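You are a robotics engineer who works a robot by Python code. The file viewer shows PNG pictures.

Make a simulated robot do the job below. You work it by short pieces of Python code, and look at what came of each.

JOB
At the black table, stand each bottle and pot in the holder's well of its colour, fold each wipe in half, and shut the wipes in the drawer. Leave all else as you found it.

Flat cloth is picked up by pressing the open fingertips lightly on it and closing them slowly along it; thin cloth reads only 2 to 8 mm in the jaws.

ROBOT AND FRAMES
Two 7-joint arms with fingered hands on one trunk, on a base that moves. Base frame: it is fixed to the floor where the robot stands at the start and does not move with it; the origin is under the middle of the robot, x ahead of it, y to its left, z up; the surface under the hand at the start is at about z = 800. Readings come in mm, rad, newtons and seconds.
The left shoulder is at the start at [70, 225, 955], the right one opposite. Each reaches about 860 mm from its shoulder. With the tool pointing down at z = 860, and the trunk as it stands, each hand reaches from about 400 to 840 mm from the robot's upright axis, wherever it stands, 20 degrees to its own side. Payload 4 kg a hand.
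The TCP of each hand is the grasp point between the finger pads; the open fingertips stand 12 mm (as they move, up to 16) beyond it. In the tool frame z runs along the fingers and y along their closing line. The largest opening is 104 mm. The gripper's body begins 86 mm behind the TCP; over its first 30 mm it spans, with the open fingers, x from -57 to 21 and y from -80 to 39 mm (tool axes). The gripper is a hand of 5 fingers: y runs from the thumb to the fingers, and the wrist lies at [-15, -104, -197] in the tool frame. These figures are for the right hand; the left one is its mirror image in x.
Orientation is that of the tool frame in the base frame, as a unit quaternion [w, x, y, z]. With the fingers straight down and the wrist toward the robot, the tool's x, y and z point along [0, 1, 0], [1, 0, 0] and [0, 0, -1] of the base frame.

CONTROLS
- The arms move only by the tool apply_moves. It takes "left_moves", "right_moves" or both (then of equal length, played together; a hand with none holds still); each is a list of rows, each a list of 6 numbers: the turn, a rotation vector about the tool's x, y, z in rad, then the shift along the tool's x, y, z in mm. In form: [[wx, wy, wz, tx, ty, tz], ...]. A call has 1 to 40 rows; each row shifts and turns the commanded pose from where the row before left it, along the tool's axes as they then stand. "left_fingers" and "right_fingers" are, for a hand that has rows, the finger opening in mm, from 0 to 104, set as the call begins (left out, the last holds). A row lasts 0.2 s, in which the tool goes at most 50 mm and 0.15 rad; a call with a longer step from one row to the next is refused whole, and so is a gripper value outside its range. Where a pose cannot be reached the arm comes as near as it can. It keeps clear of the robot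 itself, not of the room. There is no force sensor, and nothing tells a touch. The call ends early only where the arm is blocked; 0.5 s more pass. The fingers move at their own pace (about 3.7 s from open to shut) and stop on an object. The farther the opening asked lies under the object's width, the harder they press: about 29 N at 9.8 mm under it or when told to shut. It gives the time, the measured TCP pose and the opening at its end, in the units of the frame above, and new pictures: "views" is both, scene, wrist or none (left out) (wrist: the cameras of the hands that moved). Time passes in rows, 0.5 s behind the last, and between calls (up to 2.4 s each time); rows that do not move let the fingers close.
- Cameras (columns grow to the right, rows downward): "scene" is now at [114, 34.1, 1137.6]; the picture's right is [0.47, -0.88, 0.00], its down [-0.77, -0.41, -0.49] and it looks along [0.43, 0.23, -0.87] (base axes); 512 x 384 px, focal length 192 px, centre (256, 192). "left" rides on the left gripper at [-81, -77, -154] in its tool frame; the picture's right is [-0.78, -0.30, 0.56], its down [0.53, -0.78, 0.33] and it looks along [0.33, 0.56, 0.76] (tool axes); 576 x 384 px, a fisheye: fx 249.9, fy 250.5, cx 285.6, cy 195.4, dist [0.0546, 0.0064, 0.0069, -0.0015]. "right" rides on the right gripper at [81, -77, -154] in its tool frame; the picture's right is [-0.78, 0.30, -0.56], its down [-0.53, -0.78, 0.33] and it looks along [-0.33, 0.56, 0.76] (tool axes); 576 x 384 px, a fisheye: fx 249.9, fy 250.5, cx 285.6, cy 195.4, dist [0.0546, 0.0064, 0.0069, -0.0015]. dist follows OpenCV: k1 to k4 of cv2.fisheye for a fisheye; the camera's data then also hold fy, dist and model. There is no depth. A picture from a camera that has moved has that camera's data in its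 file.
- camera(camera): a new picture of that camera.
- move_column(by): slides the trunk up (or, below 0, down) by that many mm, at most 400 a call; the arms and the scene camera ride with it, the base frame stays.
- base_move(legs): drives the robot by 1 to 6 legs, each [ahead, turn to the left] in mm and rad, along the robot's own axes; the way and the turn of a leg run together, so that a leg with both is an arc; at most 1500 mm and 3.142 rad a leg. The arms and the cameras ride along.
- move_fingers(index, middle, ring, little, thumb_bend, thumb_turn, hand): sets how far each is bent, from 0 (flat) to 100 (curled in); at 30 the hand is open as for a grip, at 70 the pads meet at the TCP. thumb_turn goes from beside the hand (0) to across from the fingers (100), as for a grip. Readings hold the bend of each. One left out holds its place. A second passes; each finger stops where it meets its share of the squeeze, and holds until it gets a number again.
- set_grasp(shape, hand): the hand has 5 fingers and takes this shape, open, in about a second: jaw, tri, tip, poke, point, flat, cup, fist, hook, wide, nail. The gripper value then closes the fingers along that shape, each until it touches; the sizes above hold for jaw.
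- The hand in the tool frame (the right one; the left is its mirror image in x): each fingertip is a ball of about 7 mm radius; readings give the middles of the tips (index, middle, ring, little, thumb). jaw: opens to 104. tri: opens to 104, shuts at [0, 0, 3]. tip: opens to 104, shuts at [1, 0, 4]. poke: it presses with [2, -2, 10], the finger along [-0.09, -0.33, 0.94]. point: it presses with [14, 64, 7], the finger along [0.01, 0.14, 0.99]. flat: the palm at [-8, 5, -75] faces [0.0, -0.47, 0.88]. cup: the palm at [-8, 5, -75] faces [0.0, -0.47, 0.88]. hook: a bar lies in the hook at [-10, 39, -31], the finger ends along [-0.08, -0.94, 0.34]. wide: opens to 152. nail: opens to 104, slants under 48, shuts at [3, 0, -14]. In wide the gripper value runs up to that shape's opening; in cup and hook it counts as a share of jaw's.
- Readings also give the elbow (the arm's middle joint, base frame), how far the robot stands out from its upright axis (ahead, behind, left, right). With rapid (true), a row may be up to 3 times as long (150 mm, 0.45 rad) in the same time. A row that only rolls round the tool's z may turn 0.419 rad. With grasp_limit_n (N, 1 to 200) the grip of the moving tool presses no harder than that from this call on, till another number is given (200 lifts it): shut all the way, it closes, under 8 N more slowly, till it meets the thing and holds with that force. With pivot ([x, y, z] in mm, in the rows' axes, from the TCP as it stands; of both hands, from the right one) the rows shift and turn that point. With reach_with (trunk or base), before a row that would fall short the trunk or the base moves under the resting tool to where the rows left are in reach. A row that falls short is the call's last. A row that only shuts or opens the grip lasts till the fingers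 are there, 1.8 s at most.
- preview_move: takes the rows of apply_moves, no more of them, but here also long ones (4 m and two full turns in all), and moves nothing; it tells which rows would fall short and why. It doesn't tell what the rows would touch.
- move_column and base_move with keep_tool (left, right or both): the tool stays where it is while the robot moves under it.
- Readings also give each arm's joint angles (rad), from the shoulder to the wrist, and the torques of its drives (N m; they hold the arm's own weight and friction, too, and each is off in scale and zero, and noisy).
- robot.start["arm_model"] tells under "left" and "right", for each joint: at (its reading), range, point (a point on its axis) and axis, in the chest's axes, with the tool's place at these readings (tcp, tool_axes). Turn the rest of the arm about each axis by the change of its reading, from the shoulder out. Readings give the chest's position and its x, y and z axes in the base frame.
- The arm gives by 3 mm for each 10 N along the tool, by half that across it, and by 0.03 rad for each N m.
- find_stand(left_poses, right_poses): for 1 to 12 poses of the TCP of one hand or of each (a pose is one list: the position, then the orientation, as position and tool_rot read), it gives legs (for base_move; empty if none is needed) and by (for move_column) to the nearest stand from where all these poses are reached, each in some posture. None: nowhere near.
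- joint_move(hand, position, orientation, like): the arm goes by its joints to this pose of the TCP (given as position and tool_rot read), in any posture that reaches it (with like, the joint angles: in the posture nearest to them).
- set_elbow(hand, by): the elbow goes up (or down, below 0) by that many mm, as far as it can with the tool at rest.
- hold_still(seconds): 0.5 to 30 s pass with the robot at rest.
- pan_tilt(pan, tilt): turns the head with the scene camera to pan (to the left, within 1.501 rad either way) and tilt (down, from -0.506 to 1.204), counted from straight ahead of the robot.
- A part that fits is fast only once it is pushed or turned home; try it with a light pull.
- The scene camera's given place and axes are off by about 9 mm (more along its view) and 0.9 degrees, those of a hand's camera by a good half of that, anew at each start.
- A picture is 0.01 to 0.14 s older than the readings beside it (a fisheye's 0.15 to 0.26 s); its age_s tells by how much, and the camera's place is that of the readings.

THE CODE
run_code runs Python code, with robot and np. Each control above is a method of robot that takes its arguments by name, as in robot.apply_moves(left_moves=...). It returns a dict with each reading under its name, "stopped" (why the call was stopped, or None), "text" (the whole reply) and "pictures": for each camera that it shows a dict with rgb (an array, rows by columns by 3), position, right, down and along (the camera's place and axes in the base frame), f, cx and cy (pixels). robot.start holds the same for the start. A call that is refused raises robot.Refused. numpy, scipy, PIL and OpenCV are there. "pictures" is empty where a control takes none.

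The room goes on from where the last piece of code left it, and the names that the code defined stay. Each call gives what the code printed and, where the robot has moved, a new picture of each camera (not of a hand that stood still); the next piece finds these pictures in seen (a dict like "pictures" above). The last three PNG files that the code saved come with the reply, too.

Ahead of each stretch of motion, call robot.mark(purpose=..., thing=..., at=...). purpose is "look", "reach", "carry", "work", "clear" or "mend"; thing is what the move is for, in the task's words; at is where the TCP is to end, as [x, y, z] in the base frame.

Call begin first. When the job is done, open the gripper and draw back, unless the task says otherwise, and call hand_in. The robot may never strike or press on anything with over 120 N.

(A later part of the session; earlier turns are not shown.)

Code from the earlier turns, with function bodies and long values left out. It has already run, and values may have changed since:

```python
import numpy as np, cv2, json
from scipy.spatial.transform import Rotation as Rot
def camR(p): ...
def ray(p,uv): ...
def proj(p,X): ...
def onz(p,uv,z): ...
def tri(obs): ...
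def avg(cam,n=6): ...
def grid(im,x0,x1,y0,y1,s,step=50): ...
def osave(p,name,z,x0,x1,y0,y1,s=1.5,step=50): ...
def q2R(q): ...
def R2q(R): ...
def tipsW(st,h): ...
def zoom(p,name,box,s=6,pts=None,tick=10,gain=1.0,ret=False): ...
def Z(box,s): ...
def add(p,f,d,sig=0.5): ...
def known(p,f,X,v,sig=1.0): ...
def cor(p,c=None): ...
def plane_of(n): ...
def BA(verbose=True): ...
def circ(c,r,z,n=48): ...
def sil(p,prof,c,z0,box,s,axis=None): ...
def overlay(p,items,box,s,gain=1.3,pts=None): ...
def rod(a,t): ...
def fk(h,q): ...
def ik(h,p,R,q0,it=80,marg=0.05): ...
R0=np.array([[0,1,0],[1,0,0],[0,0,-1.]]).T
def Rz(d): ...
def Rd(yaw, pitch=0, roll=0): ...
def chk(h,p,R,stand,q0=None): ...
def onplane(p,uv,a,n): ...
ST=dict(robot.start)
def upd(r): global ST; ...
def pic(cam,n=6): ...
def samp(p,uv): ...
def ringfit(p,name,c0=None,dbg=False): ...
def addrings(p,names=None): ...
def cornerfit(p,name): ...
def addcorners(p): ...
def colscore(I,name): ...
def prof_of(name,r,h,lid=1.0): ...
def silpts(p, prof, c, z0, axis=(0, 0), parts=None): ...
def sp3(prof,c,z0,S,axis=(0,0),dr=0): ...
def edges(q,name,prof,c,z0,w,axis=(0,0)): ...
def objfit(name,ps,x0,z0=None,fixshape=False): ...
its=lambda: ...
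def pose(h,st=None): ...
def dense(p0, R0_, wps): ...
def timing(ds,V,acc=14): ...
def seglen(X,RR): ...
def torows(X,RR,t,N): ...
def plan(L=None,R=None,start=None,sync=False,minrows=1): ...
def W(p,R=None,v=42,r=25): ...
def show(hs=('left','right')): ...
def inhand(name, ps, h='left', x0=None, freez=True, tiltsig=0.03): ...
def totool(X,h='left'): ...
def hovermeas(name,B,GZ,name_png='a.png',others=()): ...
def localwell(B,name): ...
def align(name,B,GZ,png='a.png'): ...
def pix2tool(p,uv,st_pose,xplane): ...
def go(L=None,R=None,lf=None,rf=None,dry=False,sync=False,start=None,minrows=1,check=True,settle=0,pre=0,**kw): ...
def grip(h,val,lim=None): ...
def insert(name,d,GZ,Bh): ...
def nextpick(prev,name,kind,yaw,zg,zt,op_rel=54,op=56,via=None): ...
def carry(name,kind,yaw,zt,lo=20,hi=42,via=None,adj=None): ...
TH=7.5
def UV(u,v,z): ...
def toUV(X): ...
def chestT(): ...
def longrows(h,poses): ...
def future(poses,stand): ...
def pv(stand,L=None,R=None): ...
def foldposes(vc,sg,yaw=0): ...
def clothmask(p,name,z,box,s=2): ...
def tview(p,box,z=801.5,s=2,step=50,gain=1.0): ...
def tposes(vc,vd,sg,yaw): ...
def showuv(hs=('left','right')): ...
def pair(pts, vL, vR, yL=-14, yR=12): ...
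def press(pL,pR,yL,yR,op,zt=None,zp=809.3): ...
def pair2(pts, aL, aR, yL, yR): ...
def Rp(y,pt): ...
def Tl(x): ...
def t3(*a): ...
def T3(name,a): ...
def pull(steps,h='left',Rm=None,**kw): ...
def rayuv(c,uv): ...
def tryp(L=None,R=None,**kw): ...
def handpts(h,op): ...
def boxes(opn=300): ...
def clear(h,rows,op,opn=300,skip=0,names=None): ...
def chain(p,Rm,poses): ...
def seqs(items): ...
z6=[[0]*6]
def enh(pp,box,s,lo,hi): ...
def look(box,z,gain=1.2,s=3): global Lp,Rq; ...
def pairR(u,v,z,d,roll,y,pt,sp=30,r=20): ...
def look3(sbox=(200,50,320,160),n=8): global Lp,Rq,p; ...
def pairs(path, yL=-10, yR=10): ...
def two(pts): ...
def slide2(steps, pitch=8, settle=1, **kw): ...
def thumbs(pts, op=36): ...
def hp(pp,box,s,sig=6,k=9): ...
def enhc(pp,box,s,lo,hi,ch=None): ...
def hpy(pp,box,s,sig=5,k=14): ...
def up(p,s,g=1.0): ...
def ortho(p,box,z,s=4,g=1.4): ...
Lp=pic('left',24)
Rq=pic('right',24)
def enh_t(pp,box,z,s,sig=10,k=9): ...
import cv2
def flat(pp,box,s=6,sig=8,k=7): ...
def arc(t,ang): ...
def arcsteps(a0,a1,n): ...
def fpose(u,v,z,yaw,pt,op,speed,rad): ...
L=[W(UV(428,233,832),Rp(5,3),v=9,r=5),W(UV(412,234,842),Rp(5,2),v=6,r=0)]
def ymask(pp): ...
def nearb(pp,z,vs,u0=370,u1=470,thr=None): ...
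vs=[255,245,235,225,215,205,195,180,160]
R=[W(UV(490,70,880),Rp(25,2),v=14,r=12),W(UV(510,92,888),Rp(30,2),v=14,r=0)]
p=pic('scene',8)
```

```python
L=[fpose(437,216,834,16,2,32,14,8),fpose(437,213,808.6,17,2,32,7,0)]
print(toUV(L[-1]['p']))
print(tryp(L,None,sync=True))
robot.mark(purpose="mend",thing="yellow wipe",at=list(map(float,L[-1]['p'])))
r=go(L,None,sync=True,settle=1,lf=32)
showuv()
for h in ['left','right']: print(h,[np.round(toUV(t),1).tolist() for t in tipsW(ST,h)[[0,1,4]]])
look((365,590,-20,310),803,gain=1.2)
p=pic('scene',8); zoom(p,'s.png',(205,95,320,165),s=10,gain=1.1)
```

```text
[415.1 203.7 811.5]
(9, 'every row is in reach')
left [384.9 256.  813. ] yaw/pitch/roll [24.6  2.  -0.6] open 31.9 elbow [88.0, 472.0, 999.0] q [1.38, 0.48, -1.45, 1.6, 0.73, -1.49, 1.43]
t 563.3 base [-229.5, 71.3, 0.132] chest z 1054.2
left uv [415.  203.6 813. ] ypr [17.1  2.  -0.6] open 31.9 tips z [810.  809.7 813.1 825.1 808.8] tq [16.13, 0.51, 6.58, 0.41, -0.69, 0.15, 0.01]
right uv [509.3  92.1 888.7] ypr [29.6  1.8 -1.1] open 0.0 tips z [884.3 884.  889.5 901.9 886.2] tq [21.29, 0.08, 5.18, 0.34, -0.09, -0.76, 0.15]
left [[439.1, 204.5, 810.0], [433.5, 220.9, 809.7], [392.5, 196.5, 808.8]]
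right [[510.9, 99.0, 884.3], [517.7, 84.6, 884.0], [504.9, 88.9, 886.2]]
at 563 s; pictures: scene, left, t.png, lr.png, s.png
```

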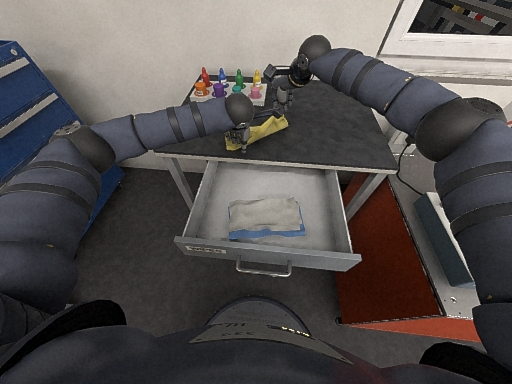

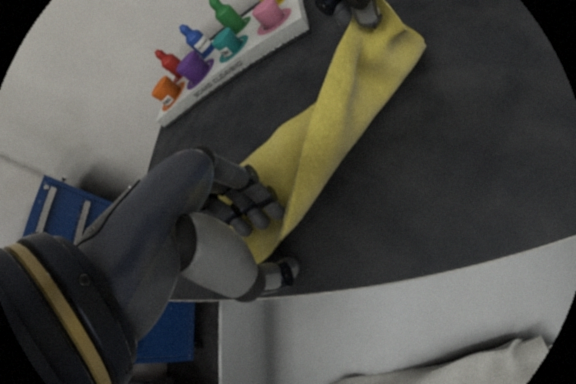

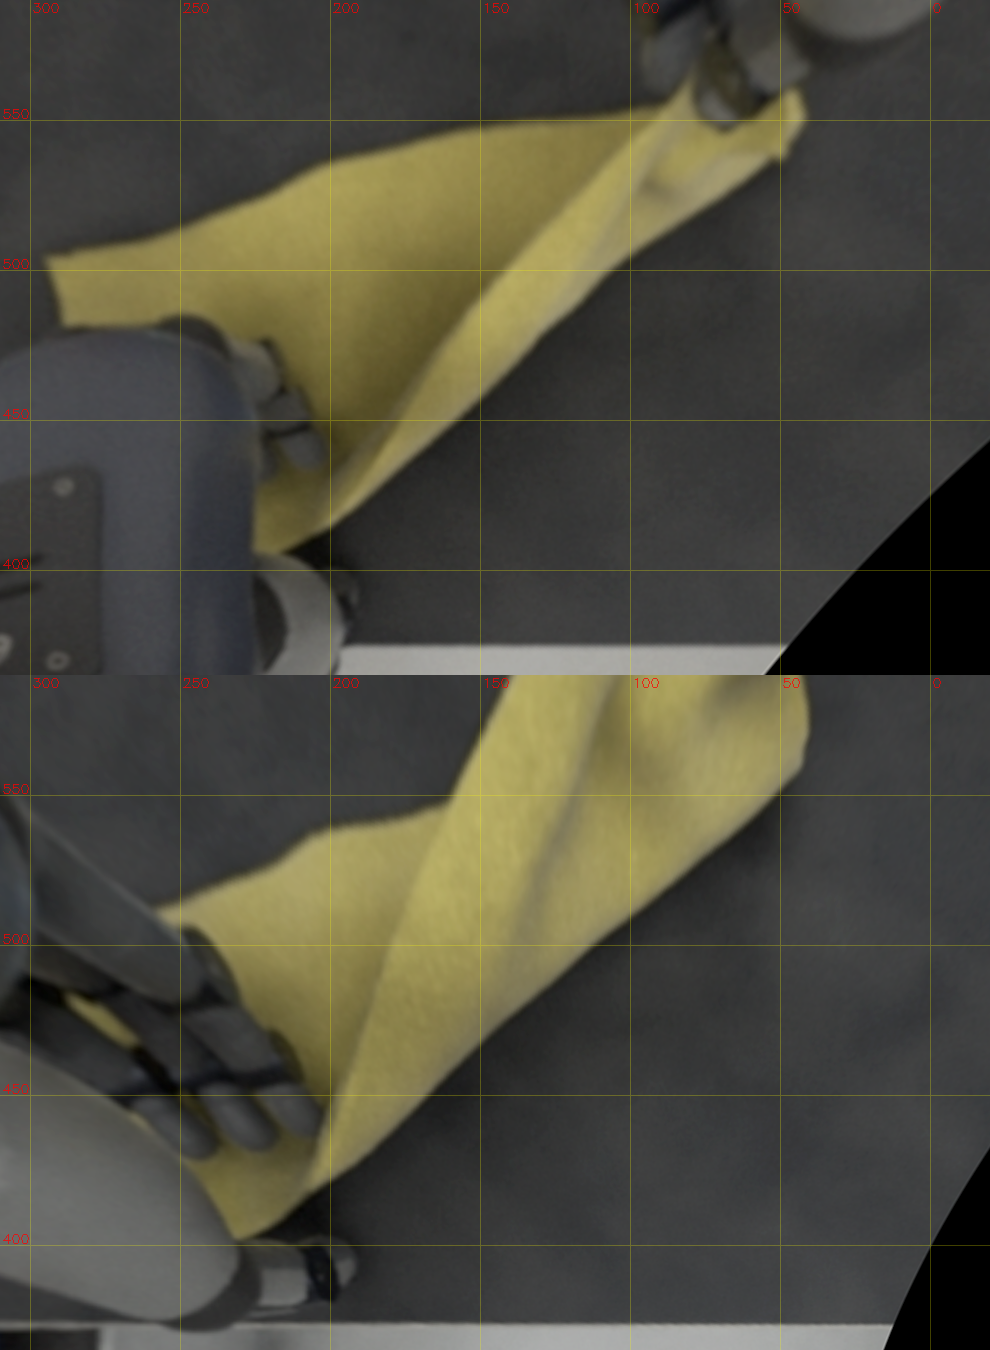

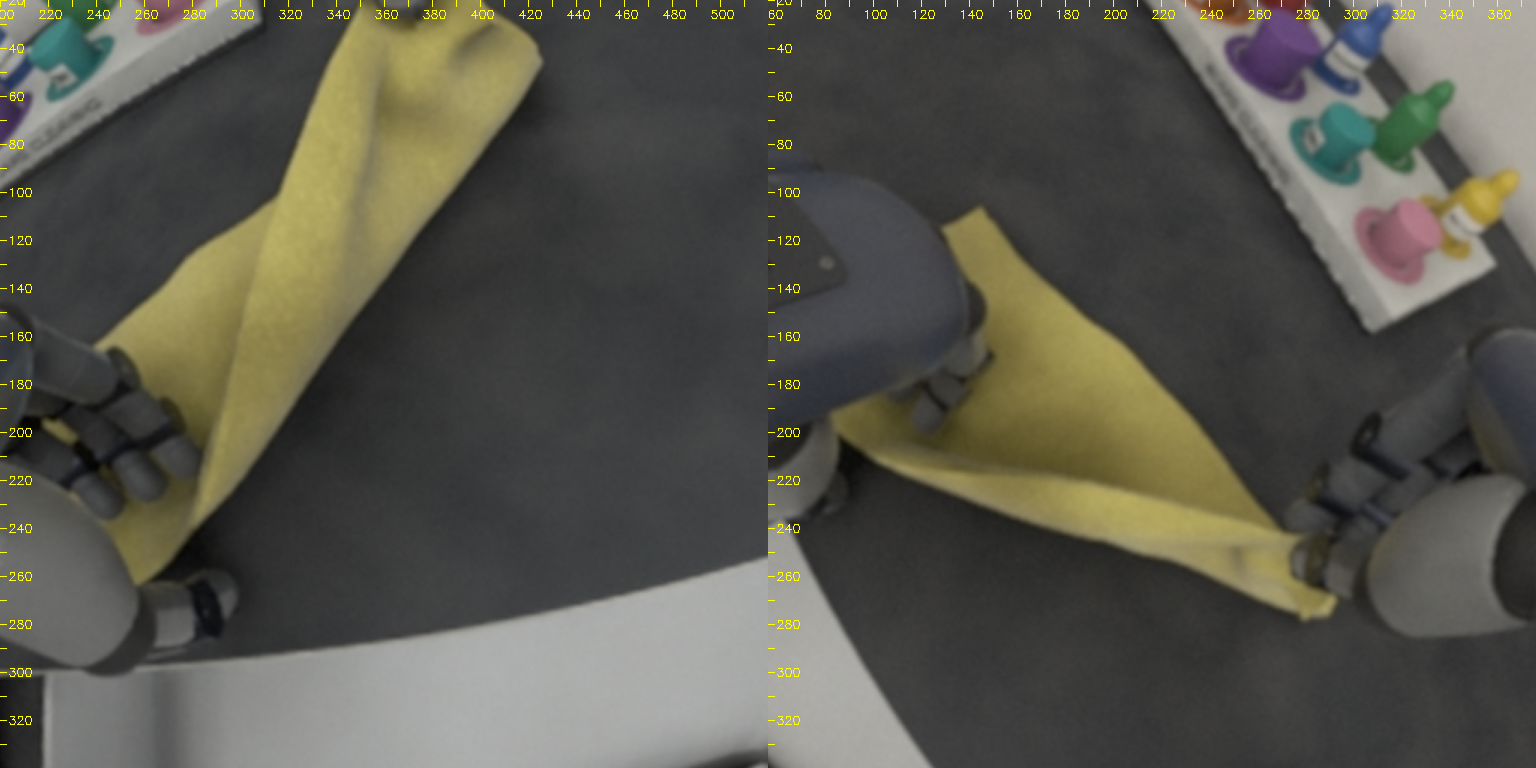

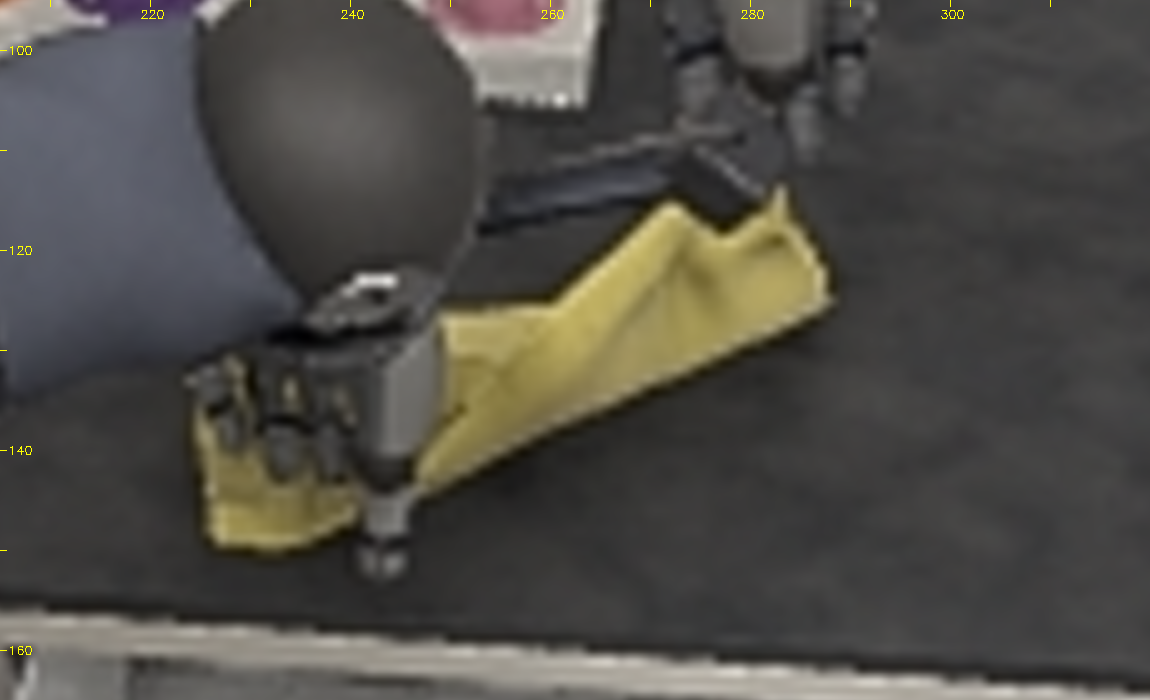

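```python
rows=[[0,0,0,0,3.0,0]]*6+z6*4
r=robot.apply_moves(left_moves=rows,left_fingers=0,grasp_limit_n=20); upd(r)
showuv()
print(ST['left_fingertips'], ST['right_fingertips'])
look((365,590,-20,310),803,gain=1.2)
zoom(Lp,'zl.png',(230,175,350,290),s=8,gain=1.4)
```

```text
left uv [432.9 209.  813.8] ypr [17.1  2.  -0.6] open 0.0 tips z [808.9 809.7 812.3 826.1 810.6] tq [16.53, 0.19, 6.15, 0.98, -0.41, 0.08, 0.01]
right uv [509.5  92.1 888.4] ypr [29.6  1.8 -1.1] open 0.0 tips z [884.  883.7 889.2 901.6 885.9] tq [21.5, 0.18, 5.3, 0.41, -0.14, -0.72, 0.14]
[[-6.7, 5.8, 5.2], [11.6, 4.9, 4.2], [28.8, 0.7, 1.2], [43.6, 1.1, -12.7], [0.3, -7.6, 2.9]] [[5.3, 4.7, 4.4], [-10.6, 3.5, 5.0], [-28.2, 0.0, -0.2], [-42.8, 2.1, -12.3], [-0.6, -5.5, 2.3]]
at 566 s; pictures: scene, left, t.png, lr.png, zl.png
```

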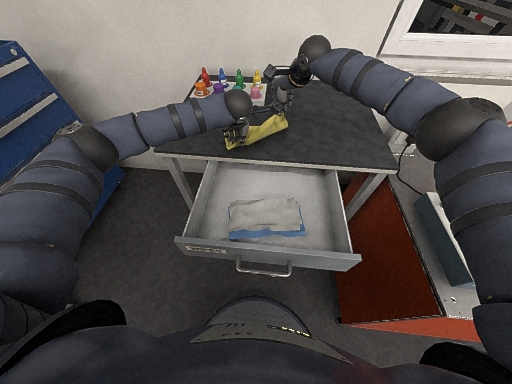

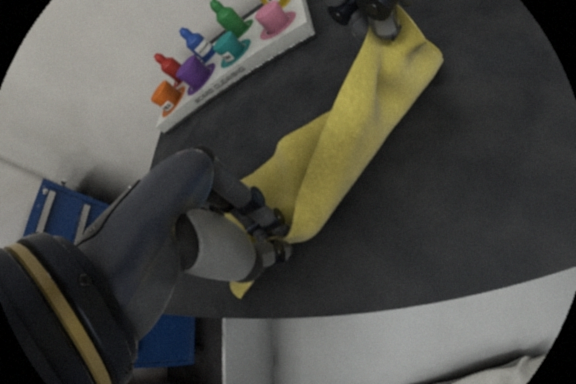

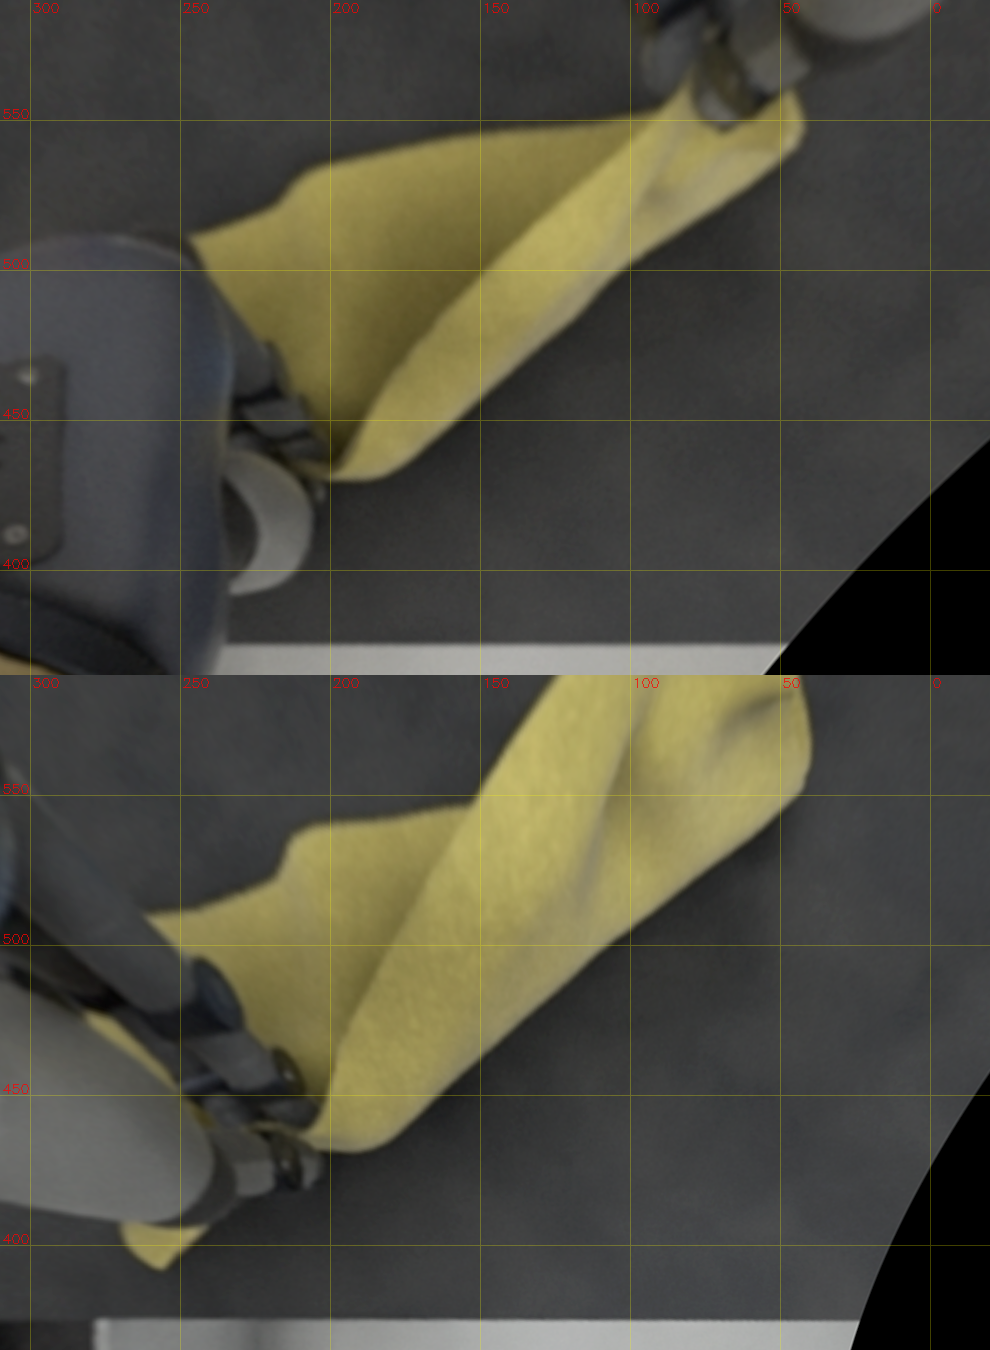

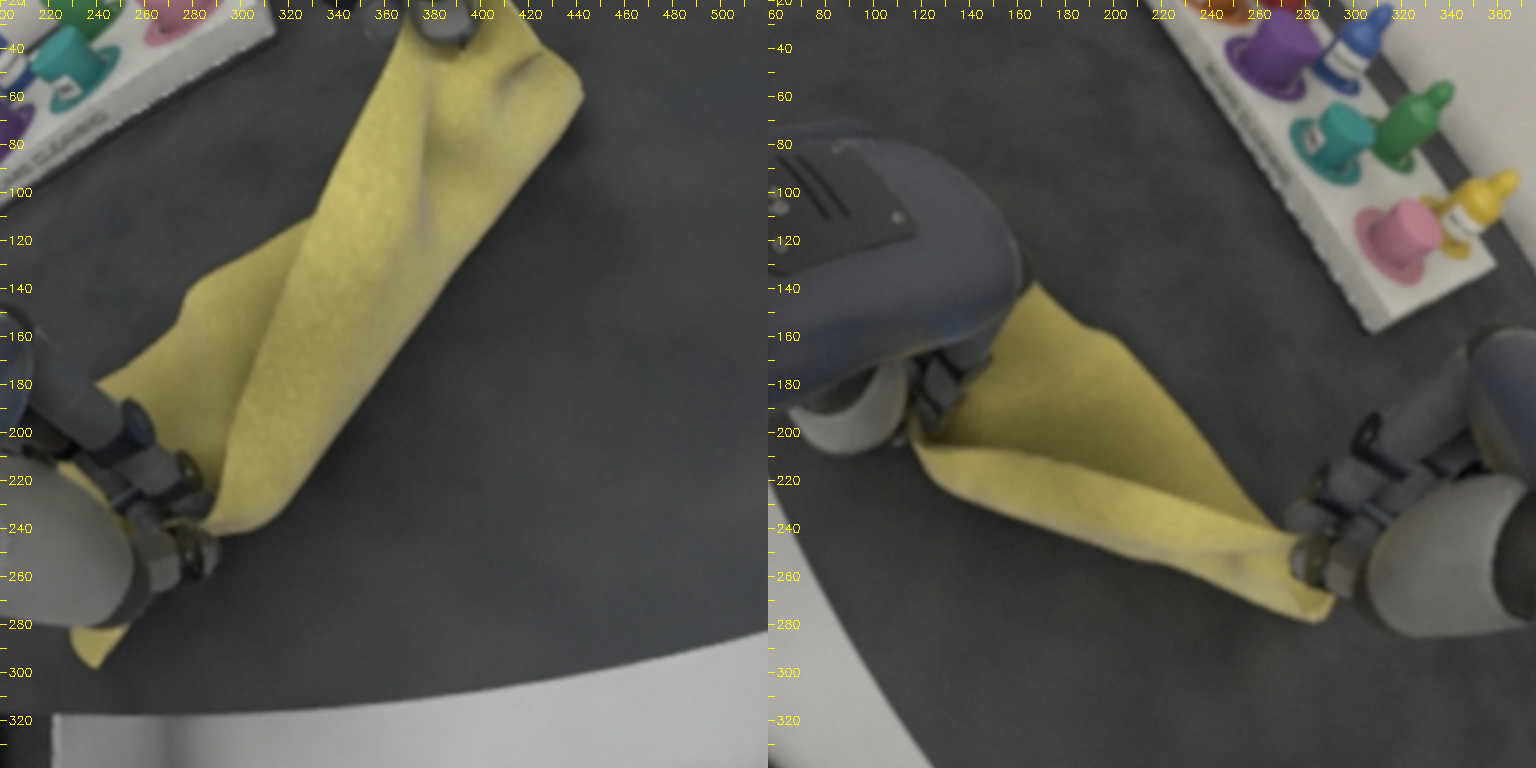

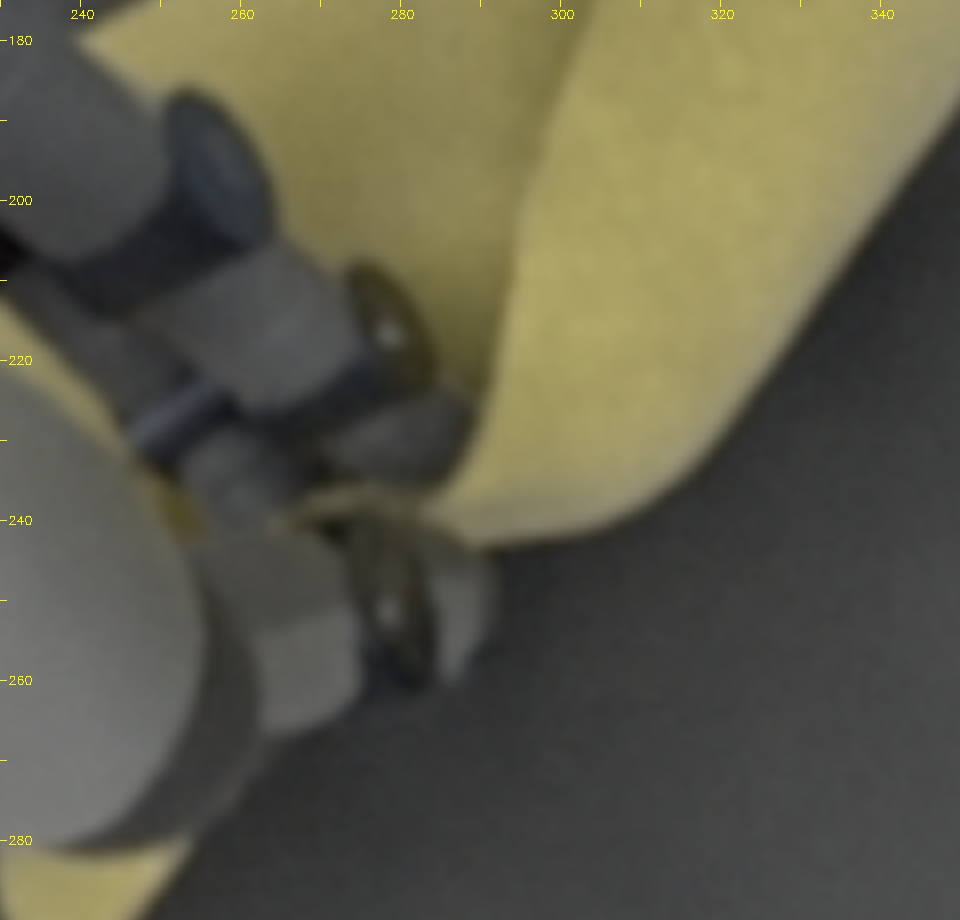

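```python
def Rq3(y,pt,ro): return Rz(TH)@Rot.from_euler('x',ro,degrees=True).as_matrix()@Rot.from_euler('y',-pt,degrees=True).as_matrix()@Rz(y)@R0
def duo(pts,half=80,toe=14,ro=3):
    # (u,v,z,skew,pitch,speed,radius)
    L=[];R=[]
    for u,v,z,s,pt,sp,rad in pts:
        d=np.array([-np.sin(np.radians(s)),np.cos(np.radians(s))])*half
        L.append(W(UV(u+d[0],v+d[1],z),Rq3(s-toe,pt,-ro),v=sp,r=rad)); R.append(W(UV(u-d[0],v-d[1],z),Rq3(s+toe,pt,ro),v=sp,r=rad))
    return dict(L=L,R=R)
A=duo([(436,132,840,12,5,14,15),(395,122,835,9,10,16,15),(352,112,828,7,12,16,0)])
A['L']=[W(UV(431,210,830),Rq3(6,3,-2),v=12,r=8)]+A['L']; A['R']=[W(UV(482,65,867),Rq3(28,3,2),v=12,r=12)]+A['R']
B=duo([(309,106,780,7,12,14,15),(290,104,745,7,11,12,12),(255,103,724,7,9,12,12),(216,102,708,7,6,10,0)])
print(tryp(**A,sync=True))
print(tryp(L=A['L']+B['L'],R=A['R']+B['R'],sync=True))
```

```text
(16, 'every row is in reach')
(31, 'every row is in reach')
at 566 s; pictures: scene
```

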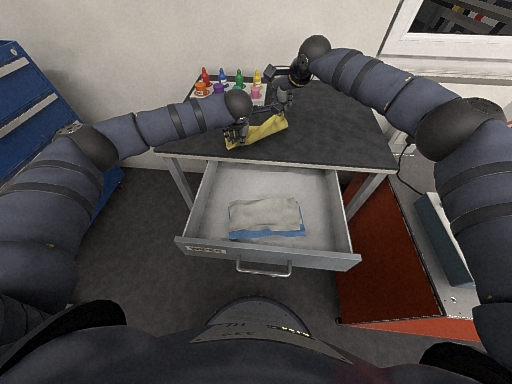

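```python
robot.mark(purpose="carry",thing="yellow wipe",at=list(map(float,B['R'][-1]['p'])))
r=go(**A,sync=True,settle=0)
showuv()
print(ST['left_fingertips'], ST['right_fingertips'])
look((310,520,-50,290),803,gain=1.2)
p=pic('scene',8); zoom(p,'s.png',(205,110,320,250),s=8,gain=1.1)
```

```text
left [313.7 234.8 826.1] yaw/pitch/roll [ 1.2 12.2 -1.7] open 0.0 elbow [36.0, 533.0, 993.0] q [1.33, 0.72, -1.48, 2.05, 0.56, -1.3, 1.33]
right [354.7  79.7 827.8] yaw/pitch/roll [28.6 12.3 -1.6] open 0.0 elbow [161.0, -299.0, 1030.0] q [1.48, 0.66, -1.65, 1.93, -2.47, 1.03, -1.98]
t 569.5 base [-229.5, 71.3, 0.132] chest z 1054.5
left uv [341.7 191.8 826.1] ypr [-6.3 12.2 -1.7] open 0.0 tips z [822.8 822.7 825.4 837.5 821.4] tq [14.77, 0.39, 7.21, 0.79, -0.89, 0.32, -0.03]
right uv [362.1  32.7 827.8] ypr [21.1 12.3 -1.6] open 0.0 tips z [824.4 824.  828.8 841.5 824.4] tq [16.36, -0.25, 6.58, 0.95, -0.62, -0.28, 0.11]
[[-4.1, 6.0, 4.8], [11.6, 4.9, 4.2], [28.4, -0.4, -0.2], [43.6, 1.1, -12.7], [2.0, -8.3, 2.9]] [[5.3, 4.7, 4.4], [-10.6, 3.5, 5.0], [-28.2, 0.0, -0.2], [-42.8, 2.1, -12.3], [-0.6, -5.5, 2.3]]
at 570 s; pictures: scene, right, left, t.png, lr.png, s.png
```

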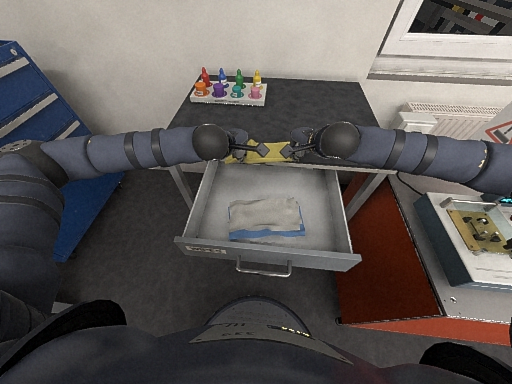

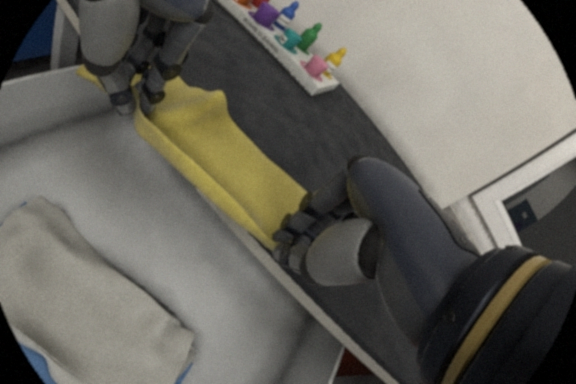

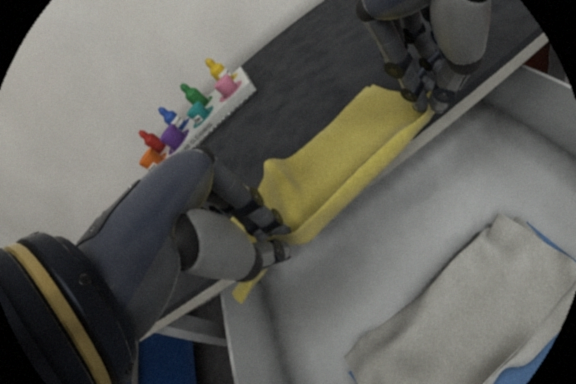

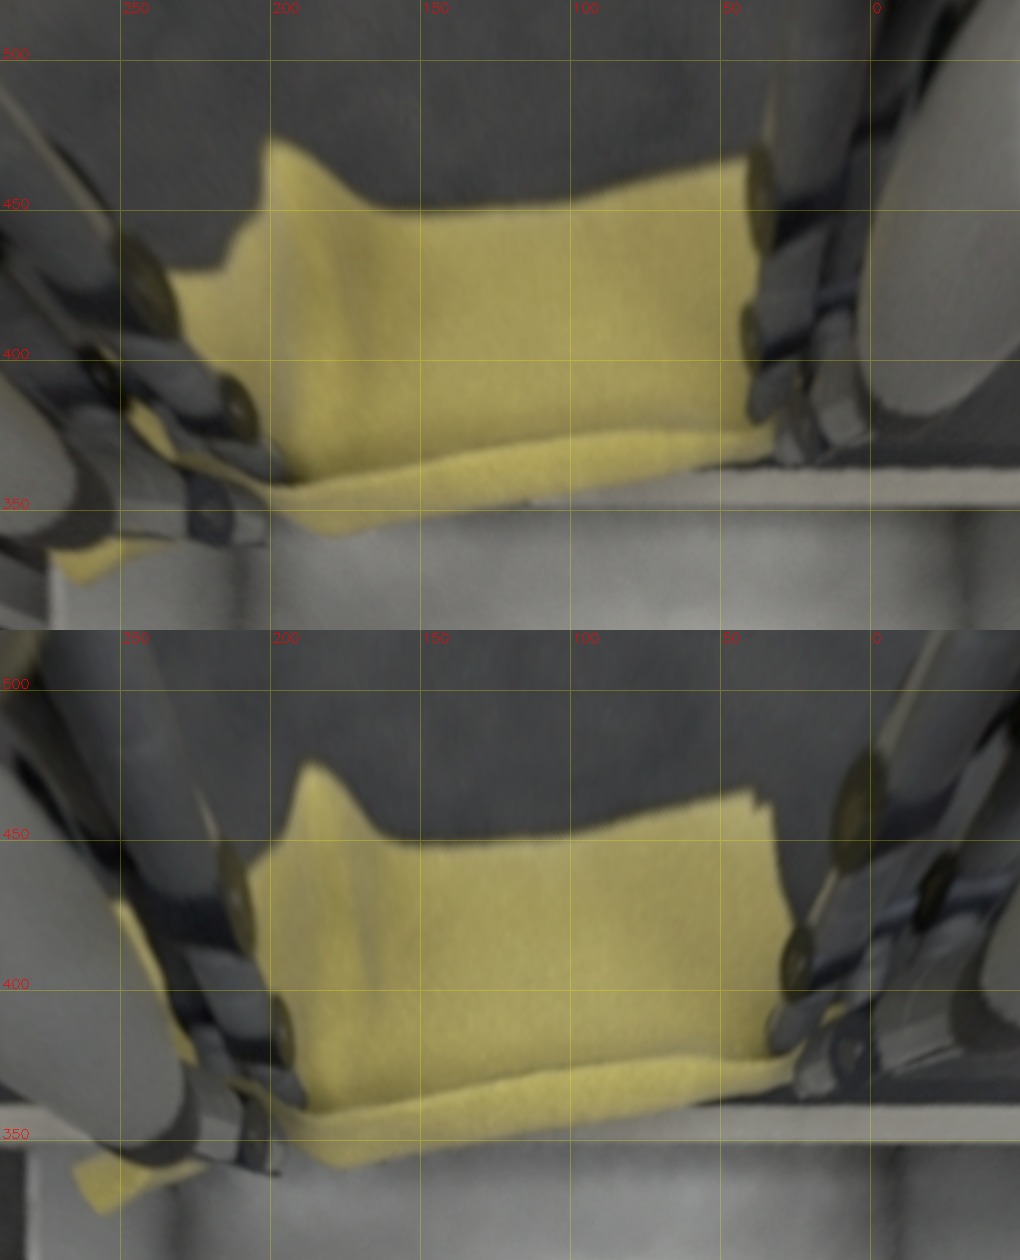

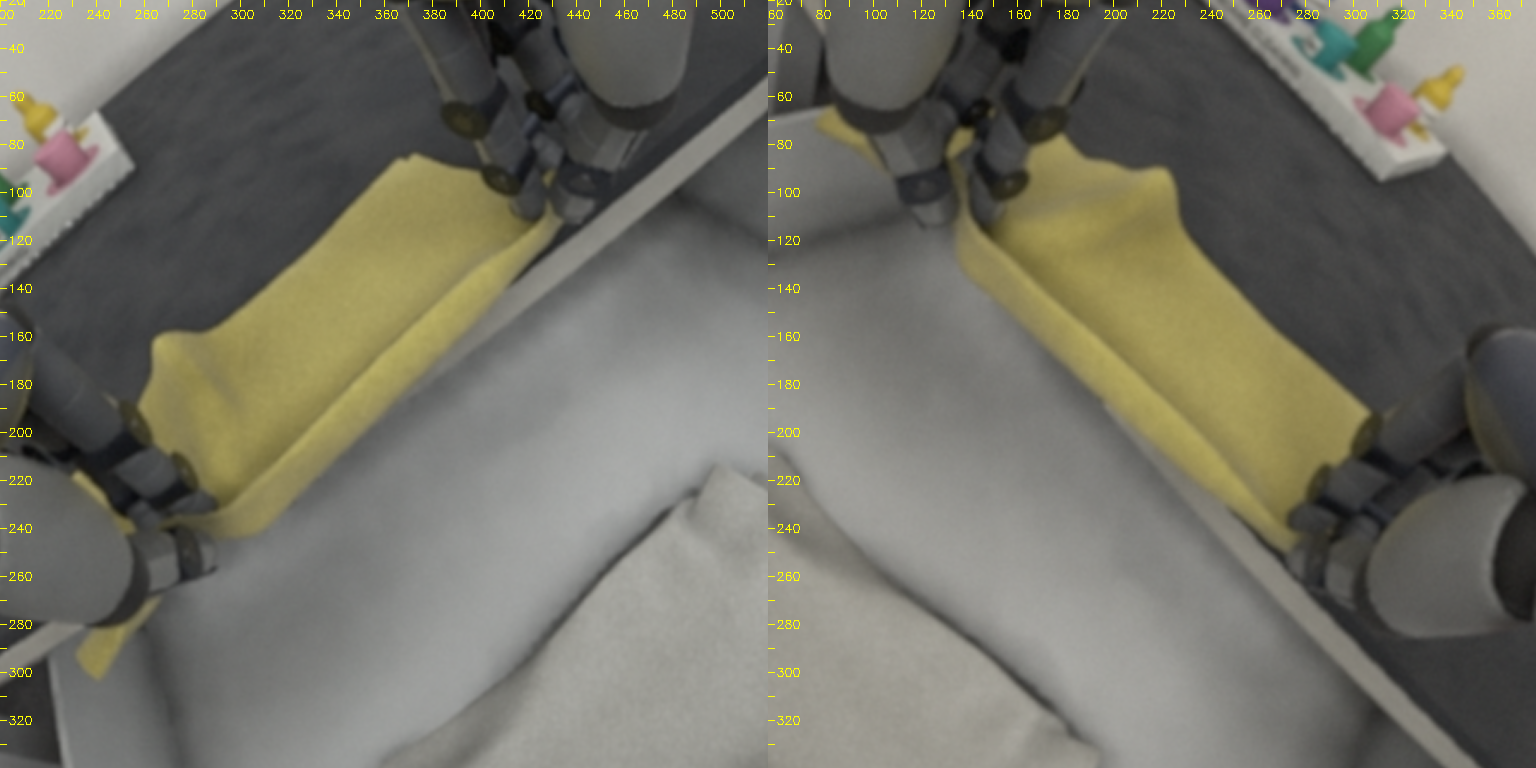

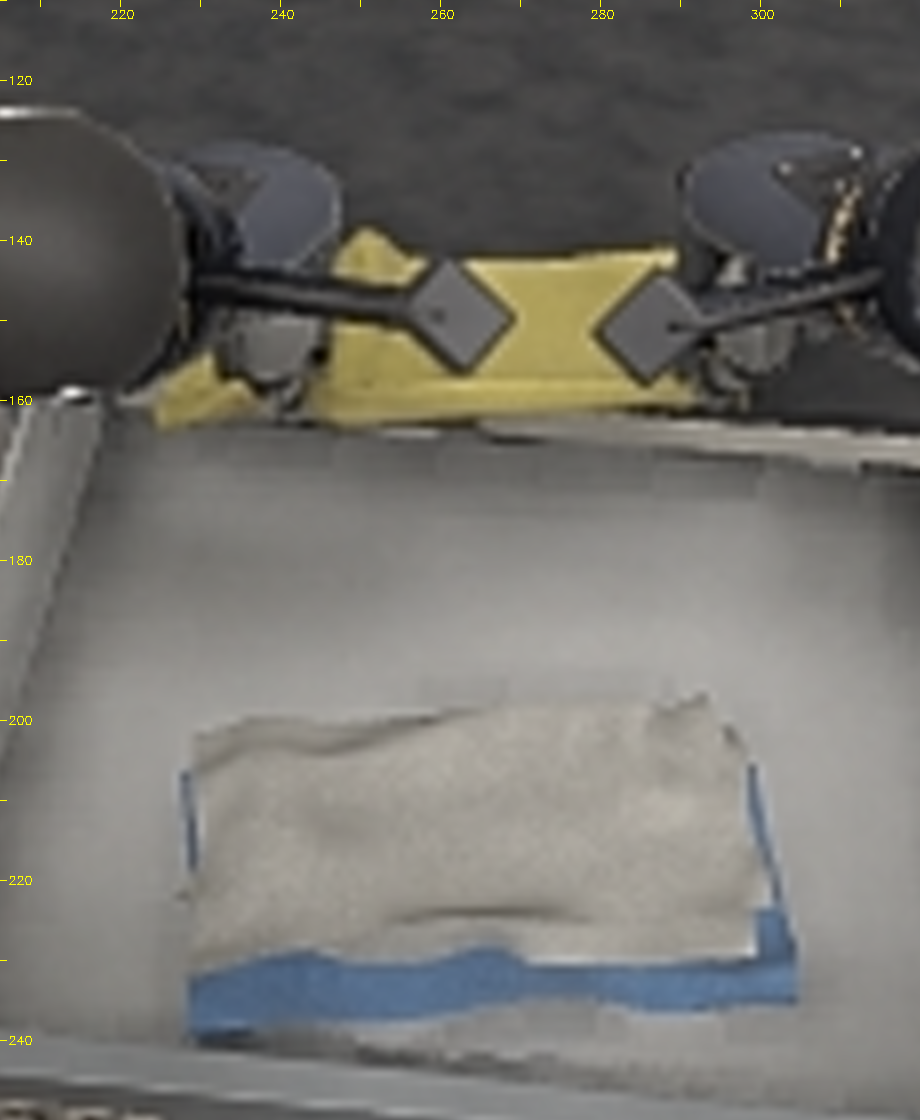

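```python
B1=duo([(309,106,782,7,12,14,15),(289,104,747,7,11,12,12),(258,103,728,7,9,12,0)])
r=go(**B1,sync=True,settle=0)
showuv()
print(ST['left_fingertips'], ST['right_fingertips'])
look((120,400,-60,290),683,gain=1.4)
p=pic('scene',8); zoom(p,'s.png',(205,140,320,250),s=9,gain=1.1)
```

```text
left [222.8 213.4 728.5] yaw/pitch/roll [ 0.8  9.6 -1.8] open 0.0 elbow [15.0, 533.0, 939.0] q [1.12, 0.73, -1.63, 2.22, 0.26, -1.37, 1.53]
right [262.3  58.1 728.3] yaw/pitch/roll [28.   9.6 -0.5] open 0.0 elbow [136.0, -321.0, 969.0] q [1.25, 0.74, -1.73, 2.14, -2.79, 1.12, -1.77]
t 572.4 base [-229.5, 71.3, 0.132] chest z 1053.5
left uv [248.7 182.5 728.5] ypr [-6.7  9.6 -1.8] open 0.0 tips z [724.9 724.8 727.8 739.9 724.2] tq [13.06, 0.87, 6.4, 2.56, -0.85, 0.04, -0.01]
right uv [267.6  23.4 728.3] ypr [20.5  9.6 -0.5] open 0.0 tips z [724.7 724.  728.8 741.2 725.1] tq [13.75, 0.96, 5.4, 2.52, -0.74, -0.28, 0.15]
[[-4.1, 6.0, 4.8], [11.6, 4.9, 4.2], [28.4, -0.4, -0.2], [43.6, 1.1, -12.7], [2.0, -8.3, 2.9]] [[5.3, 4.7, 4.4], [-10.6, 3.5, 5.0], [-28.2, 0.0, -0.2], [-42.8, 2.1, -12.3], [-0.6, -5.5, 2.3]]
at 573 s; pictures: scene, right, left, t.png, lr.png, s.png
```

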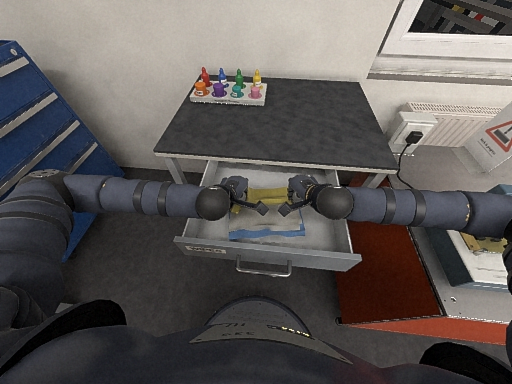

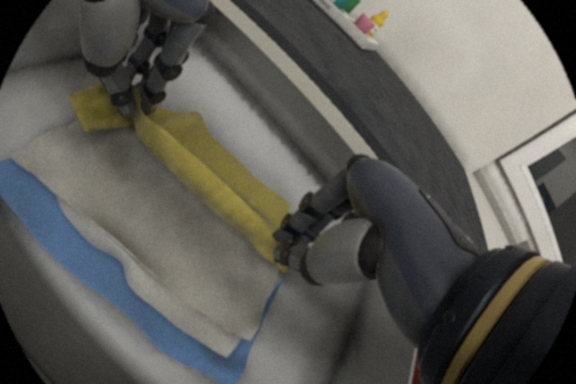

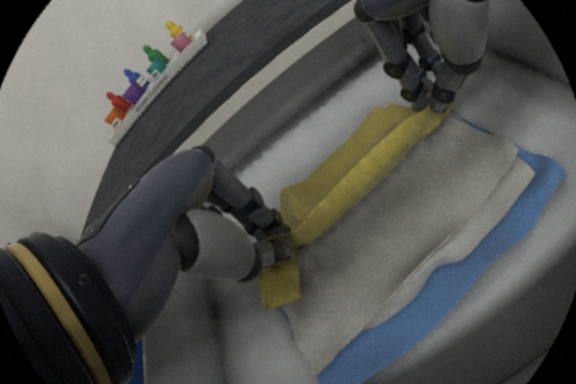

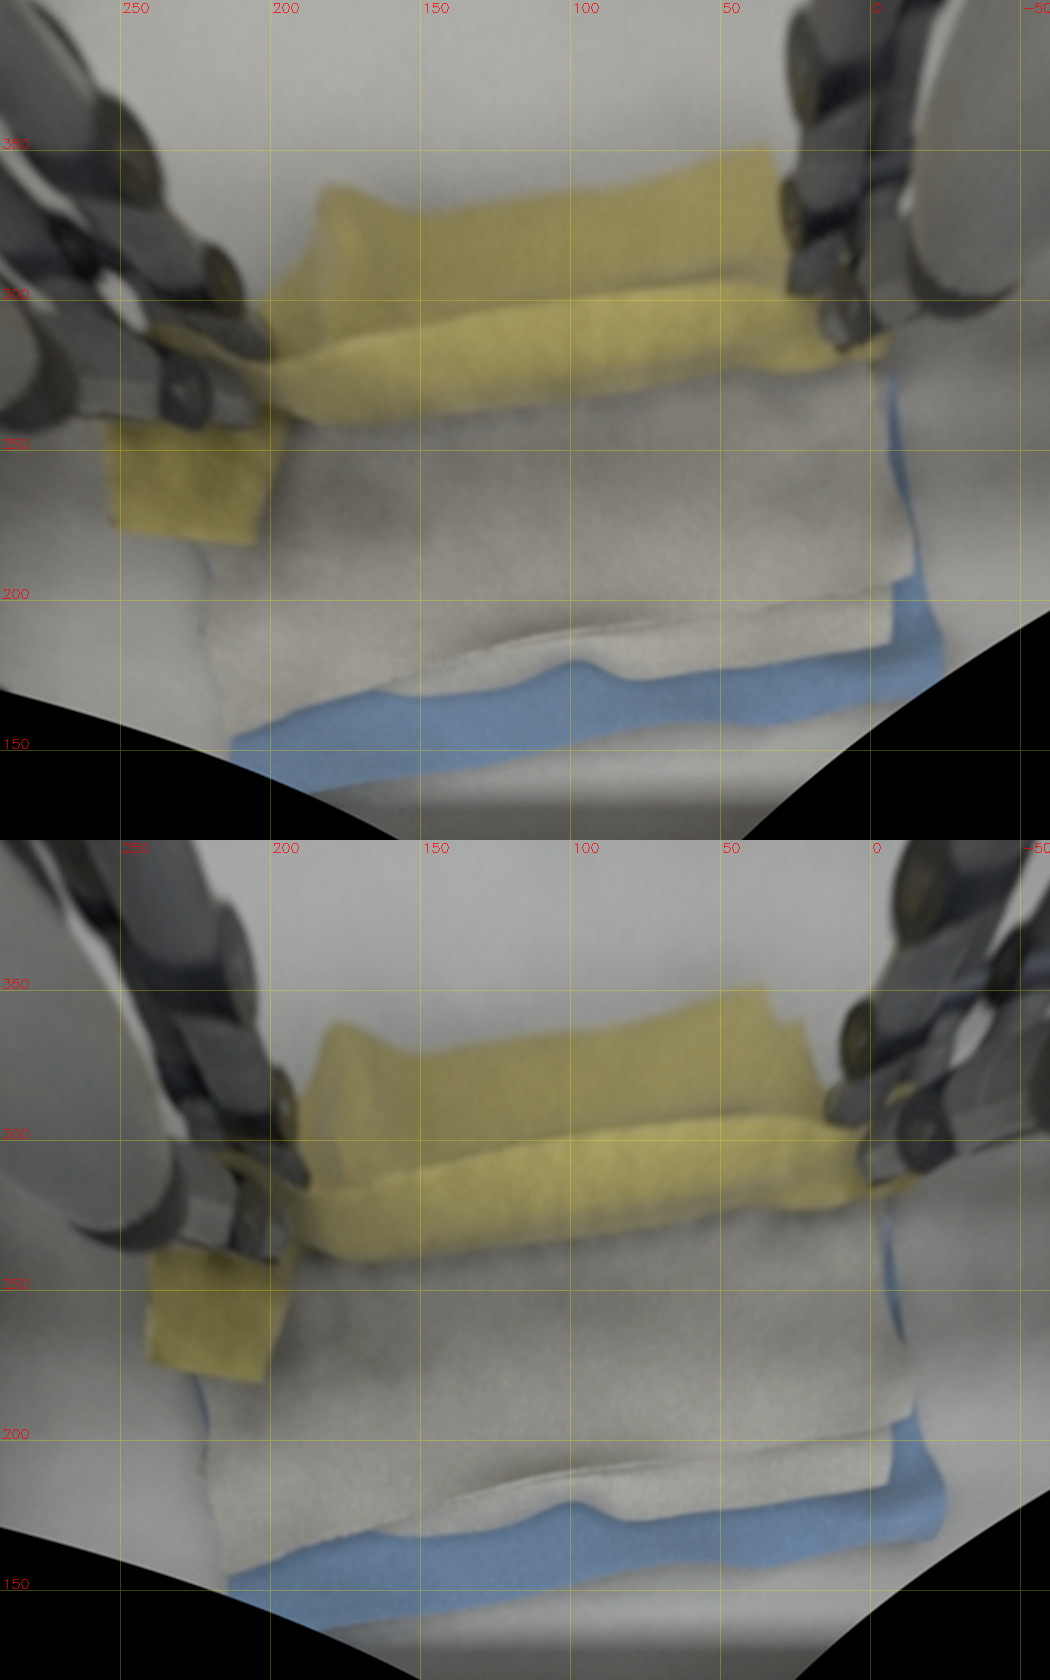

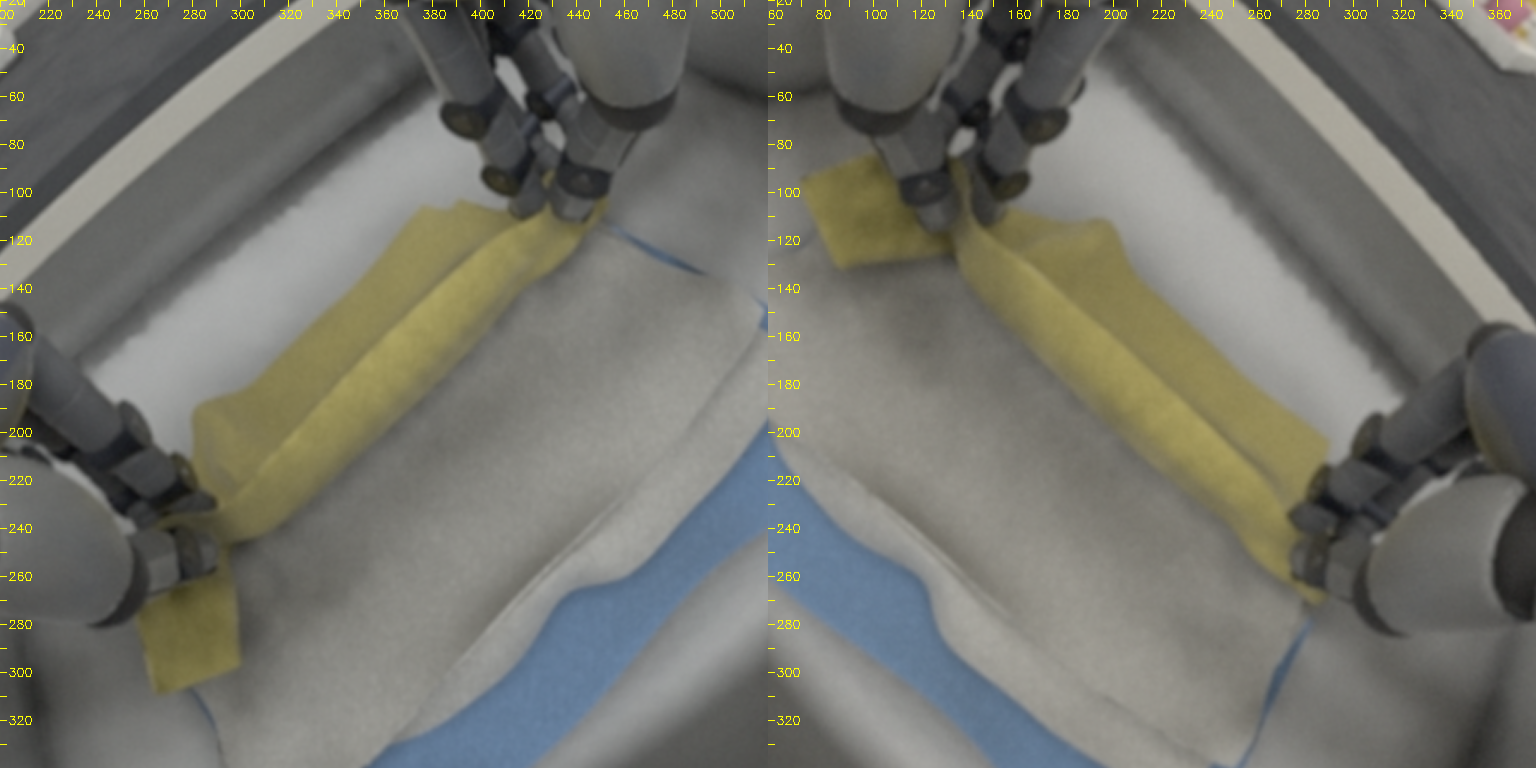

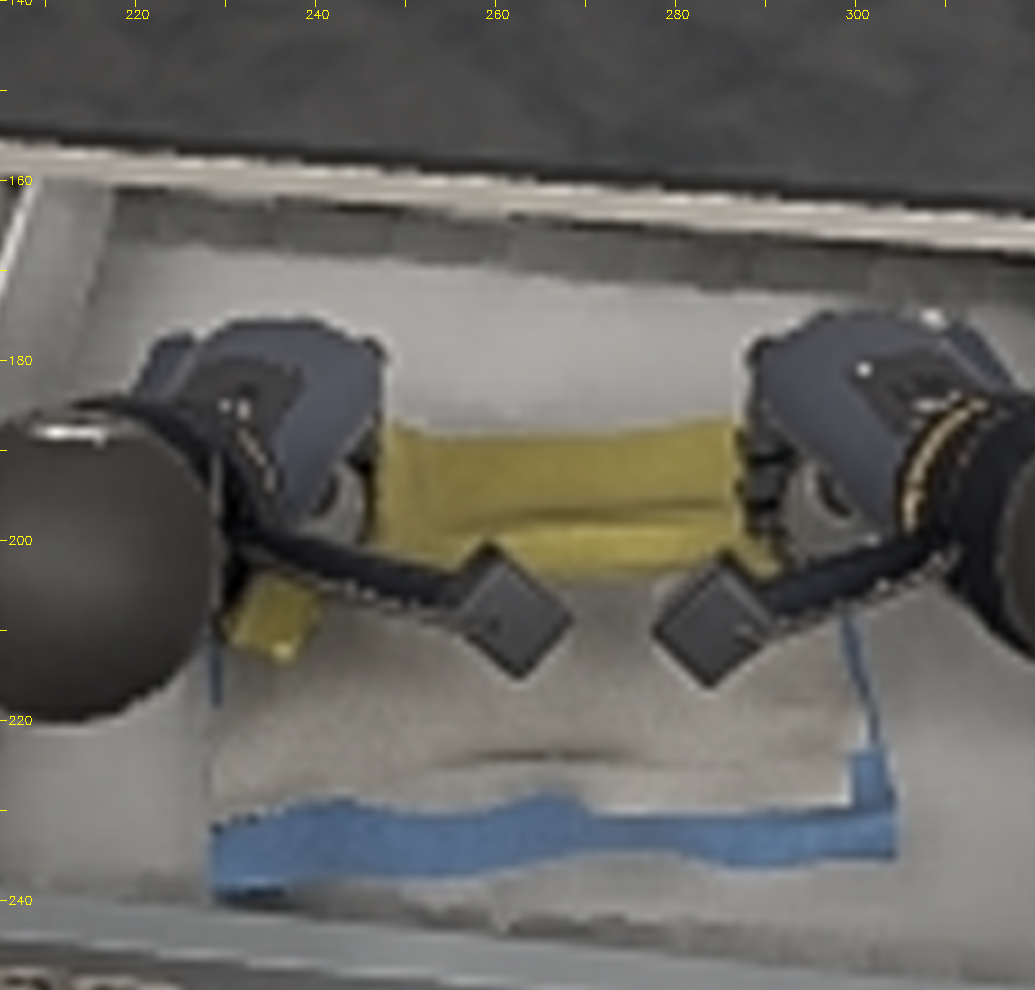

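```python
Lp=pic('left',12); Rq=pic('right',12)
zoom(Lp,'zl.png',(230,170,360,330),s=6,gain=1.7)
zoom(Rq,'zr.png',(55,60,225,170),s=7,gain=1.7)
cl,cr,cs=cor(Lp),cor(Rq),cor(p)
T3('low',[(cl,(300,297)),(cr,(86,132)),(cs,(236.5,213.5))])
T3('high',[(cl,(265,308)),(cr,(70,94)),(cs,(230.5,210.5))])
T3('flute',[(cl,(281,190)),(cr,(198,112))])
T3('R top',[(cl,(376,106)),(cr,(290,203))])
```

```text
low [216.8 200.4 689.4] [[-0.6, -0.1], [0.3, -0.2], [0.1, 0.2]]
high [209.5 216.2 719.8] [[-0.8, 0.3], [0.1, 0.7], [0.1, -0.0]]
flute [331.  176.2 690.2] [[0.1, 0.1], [0.1, -0.1]]
R top [359.1  34.  676.9] [[-0.3, -0.3], [-0.3, 0.4]]
at 573 s; pictures: zl.png, zr.png
```

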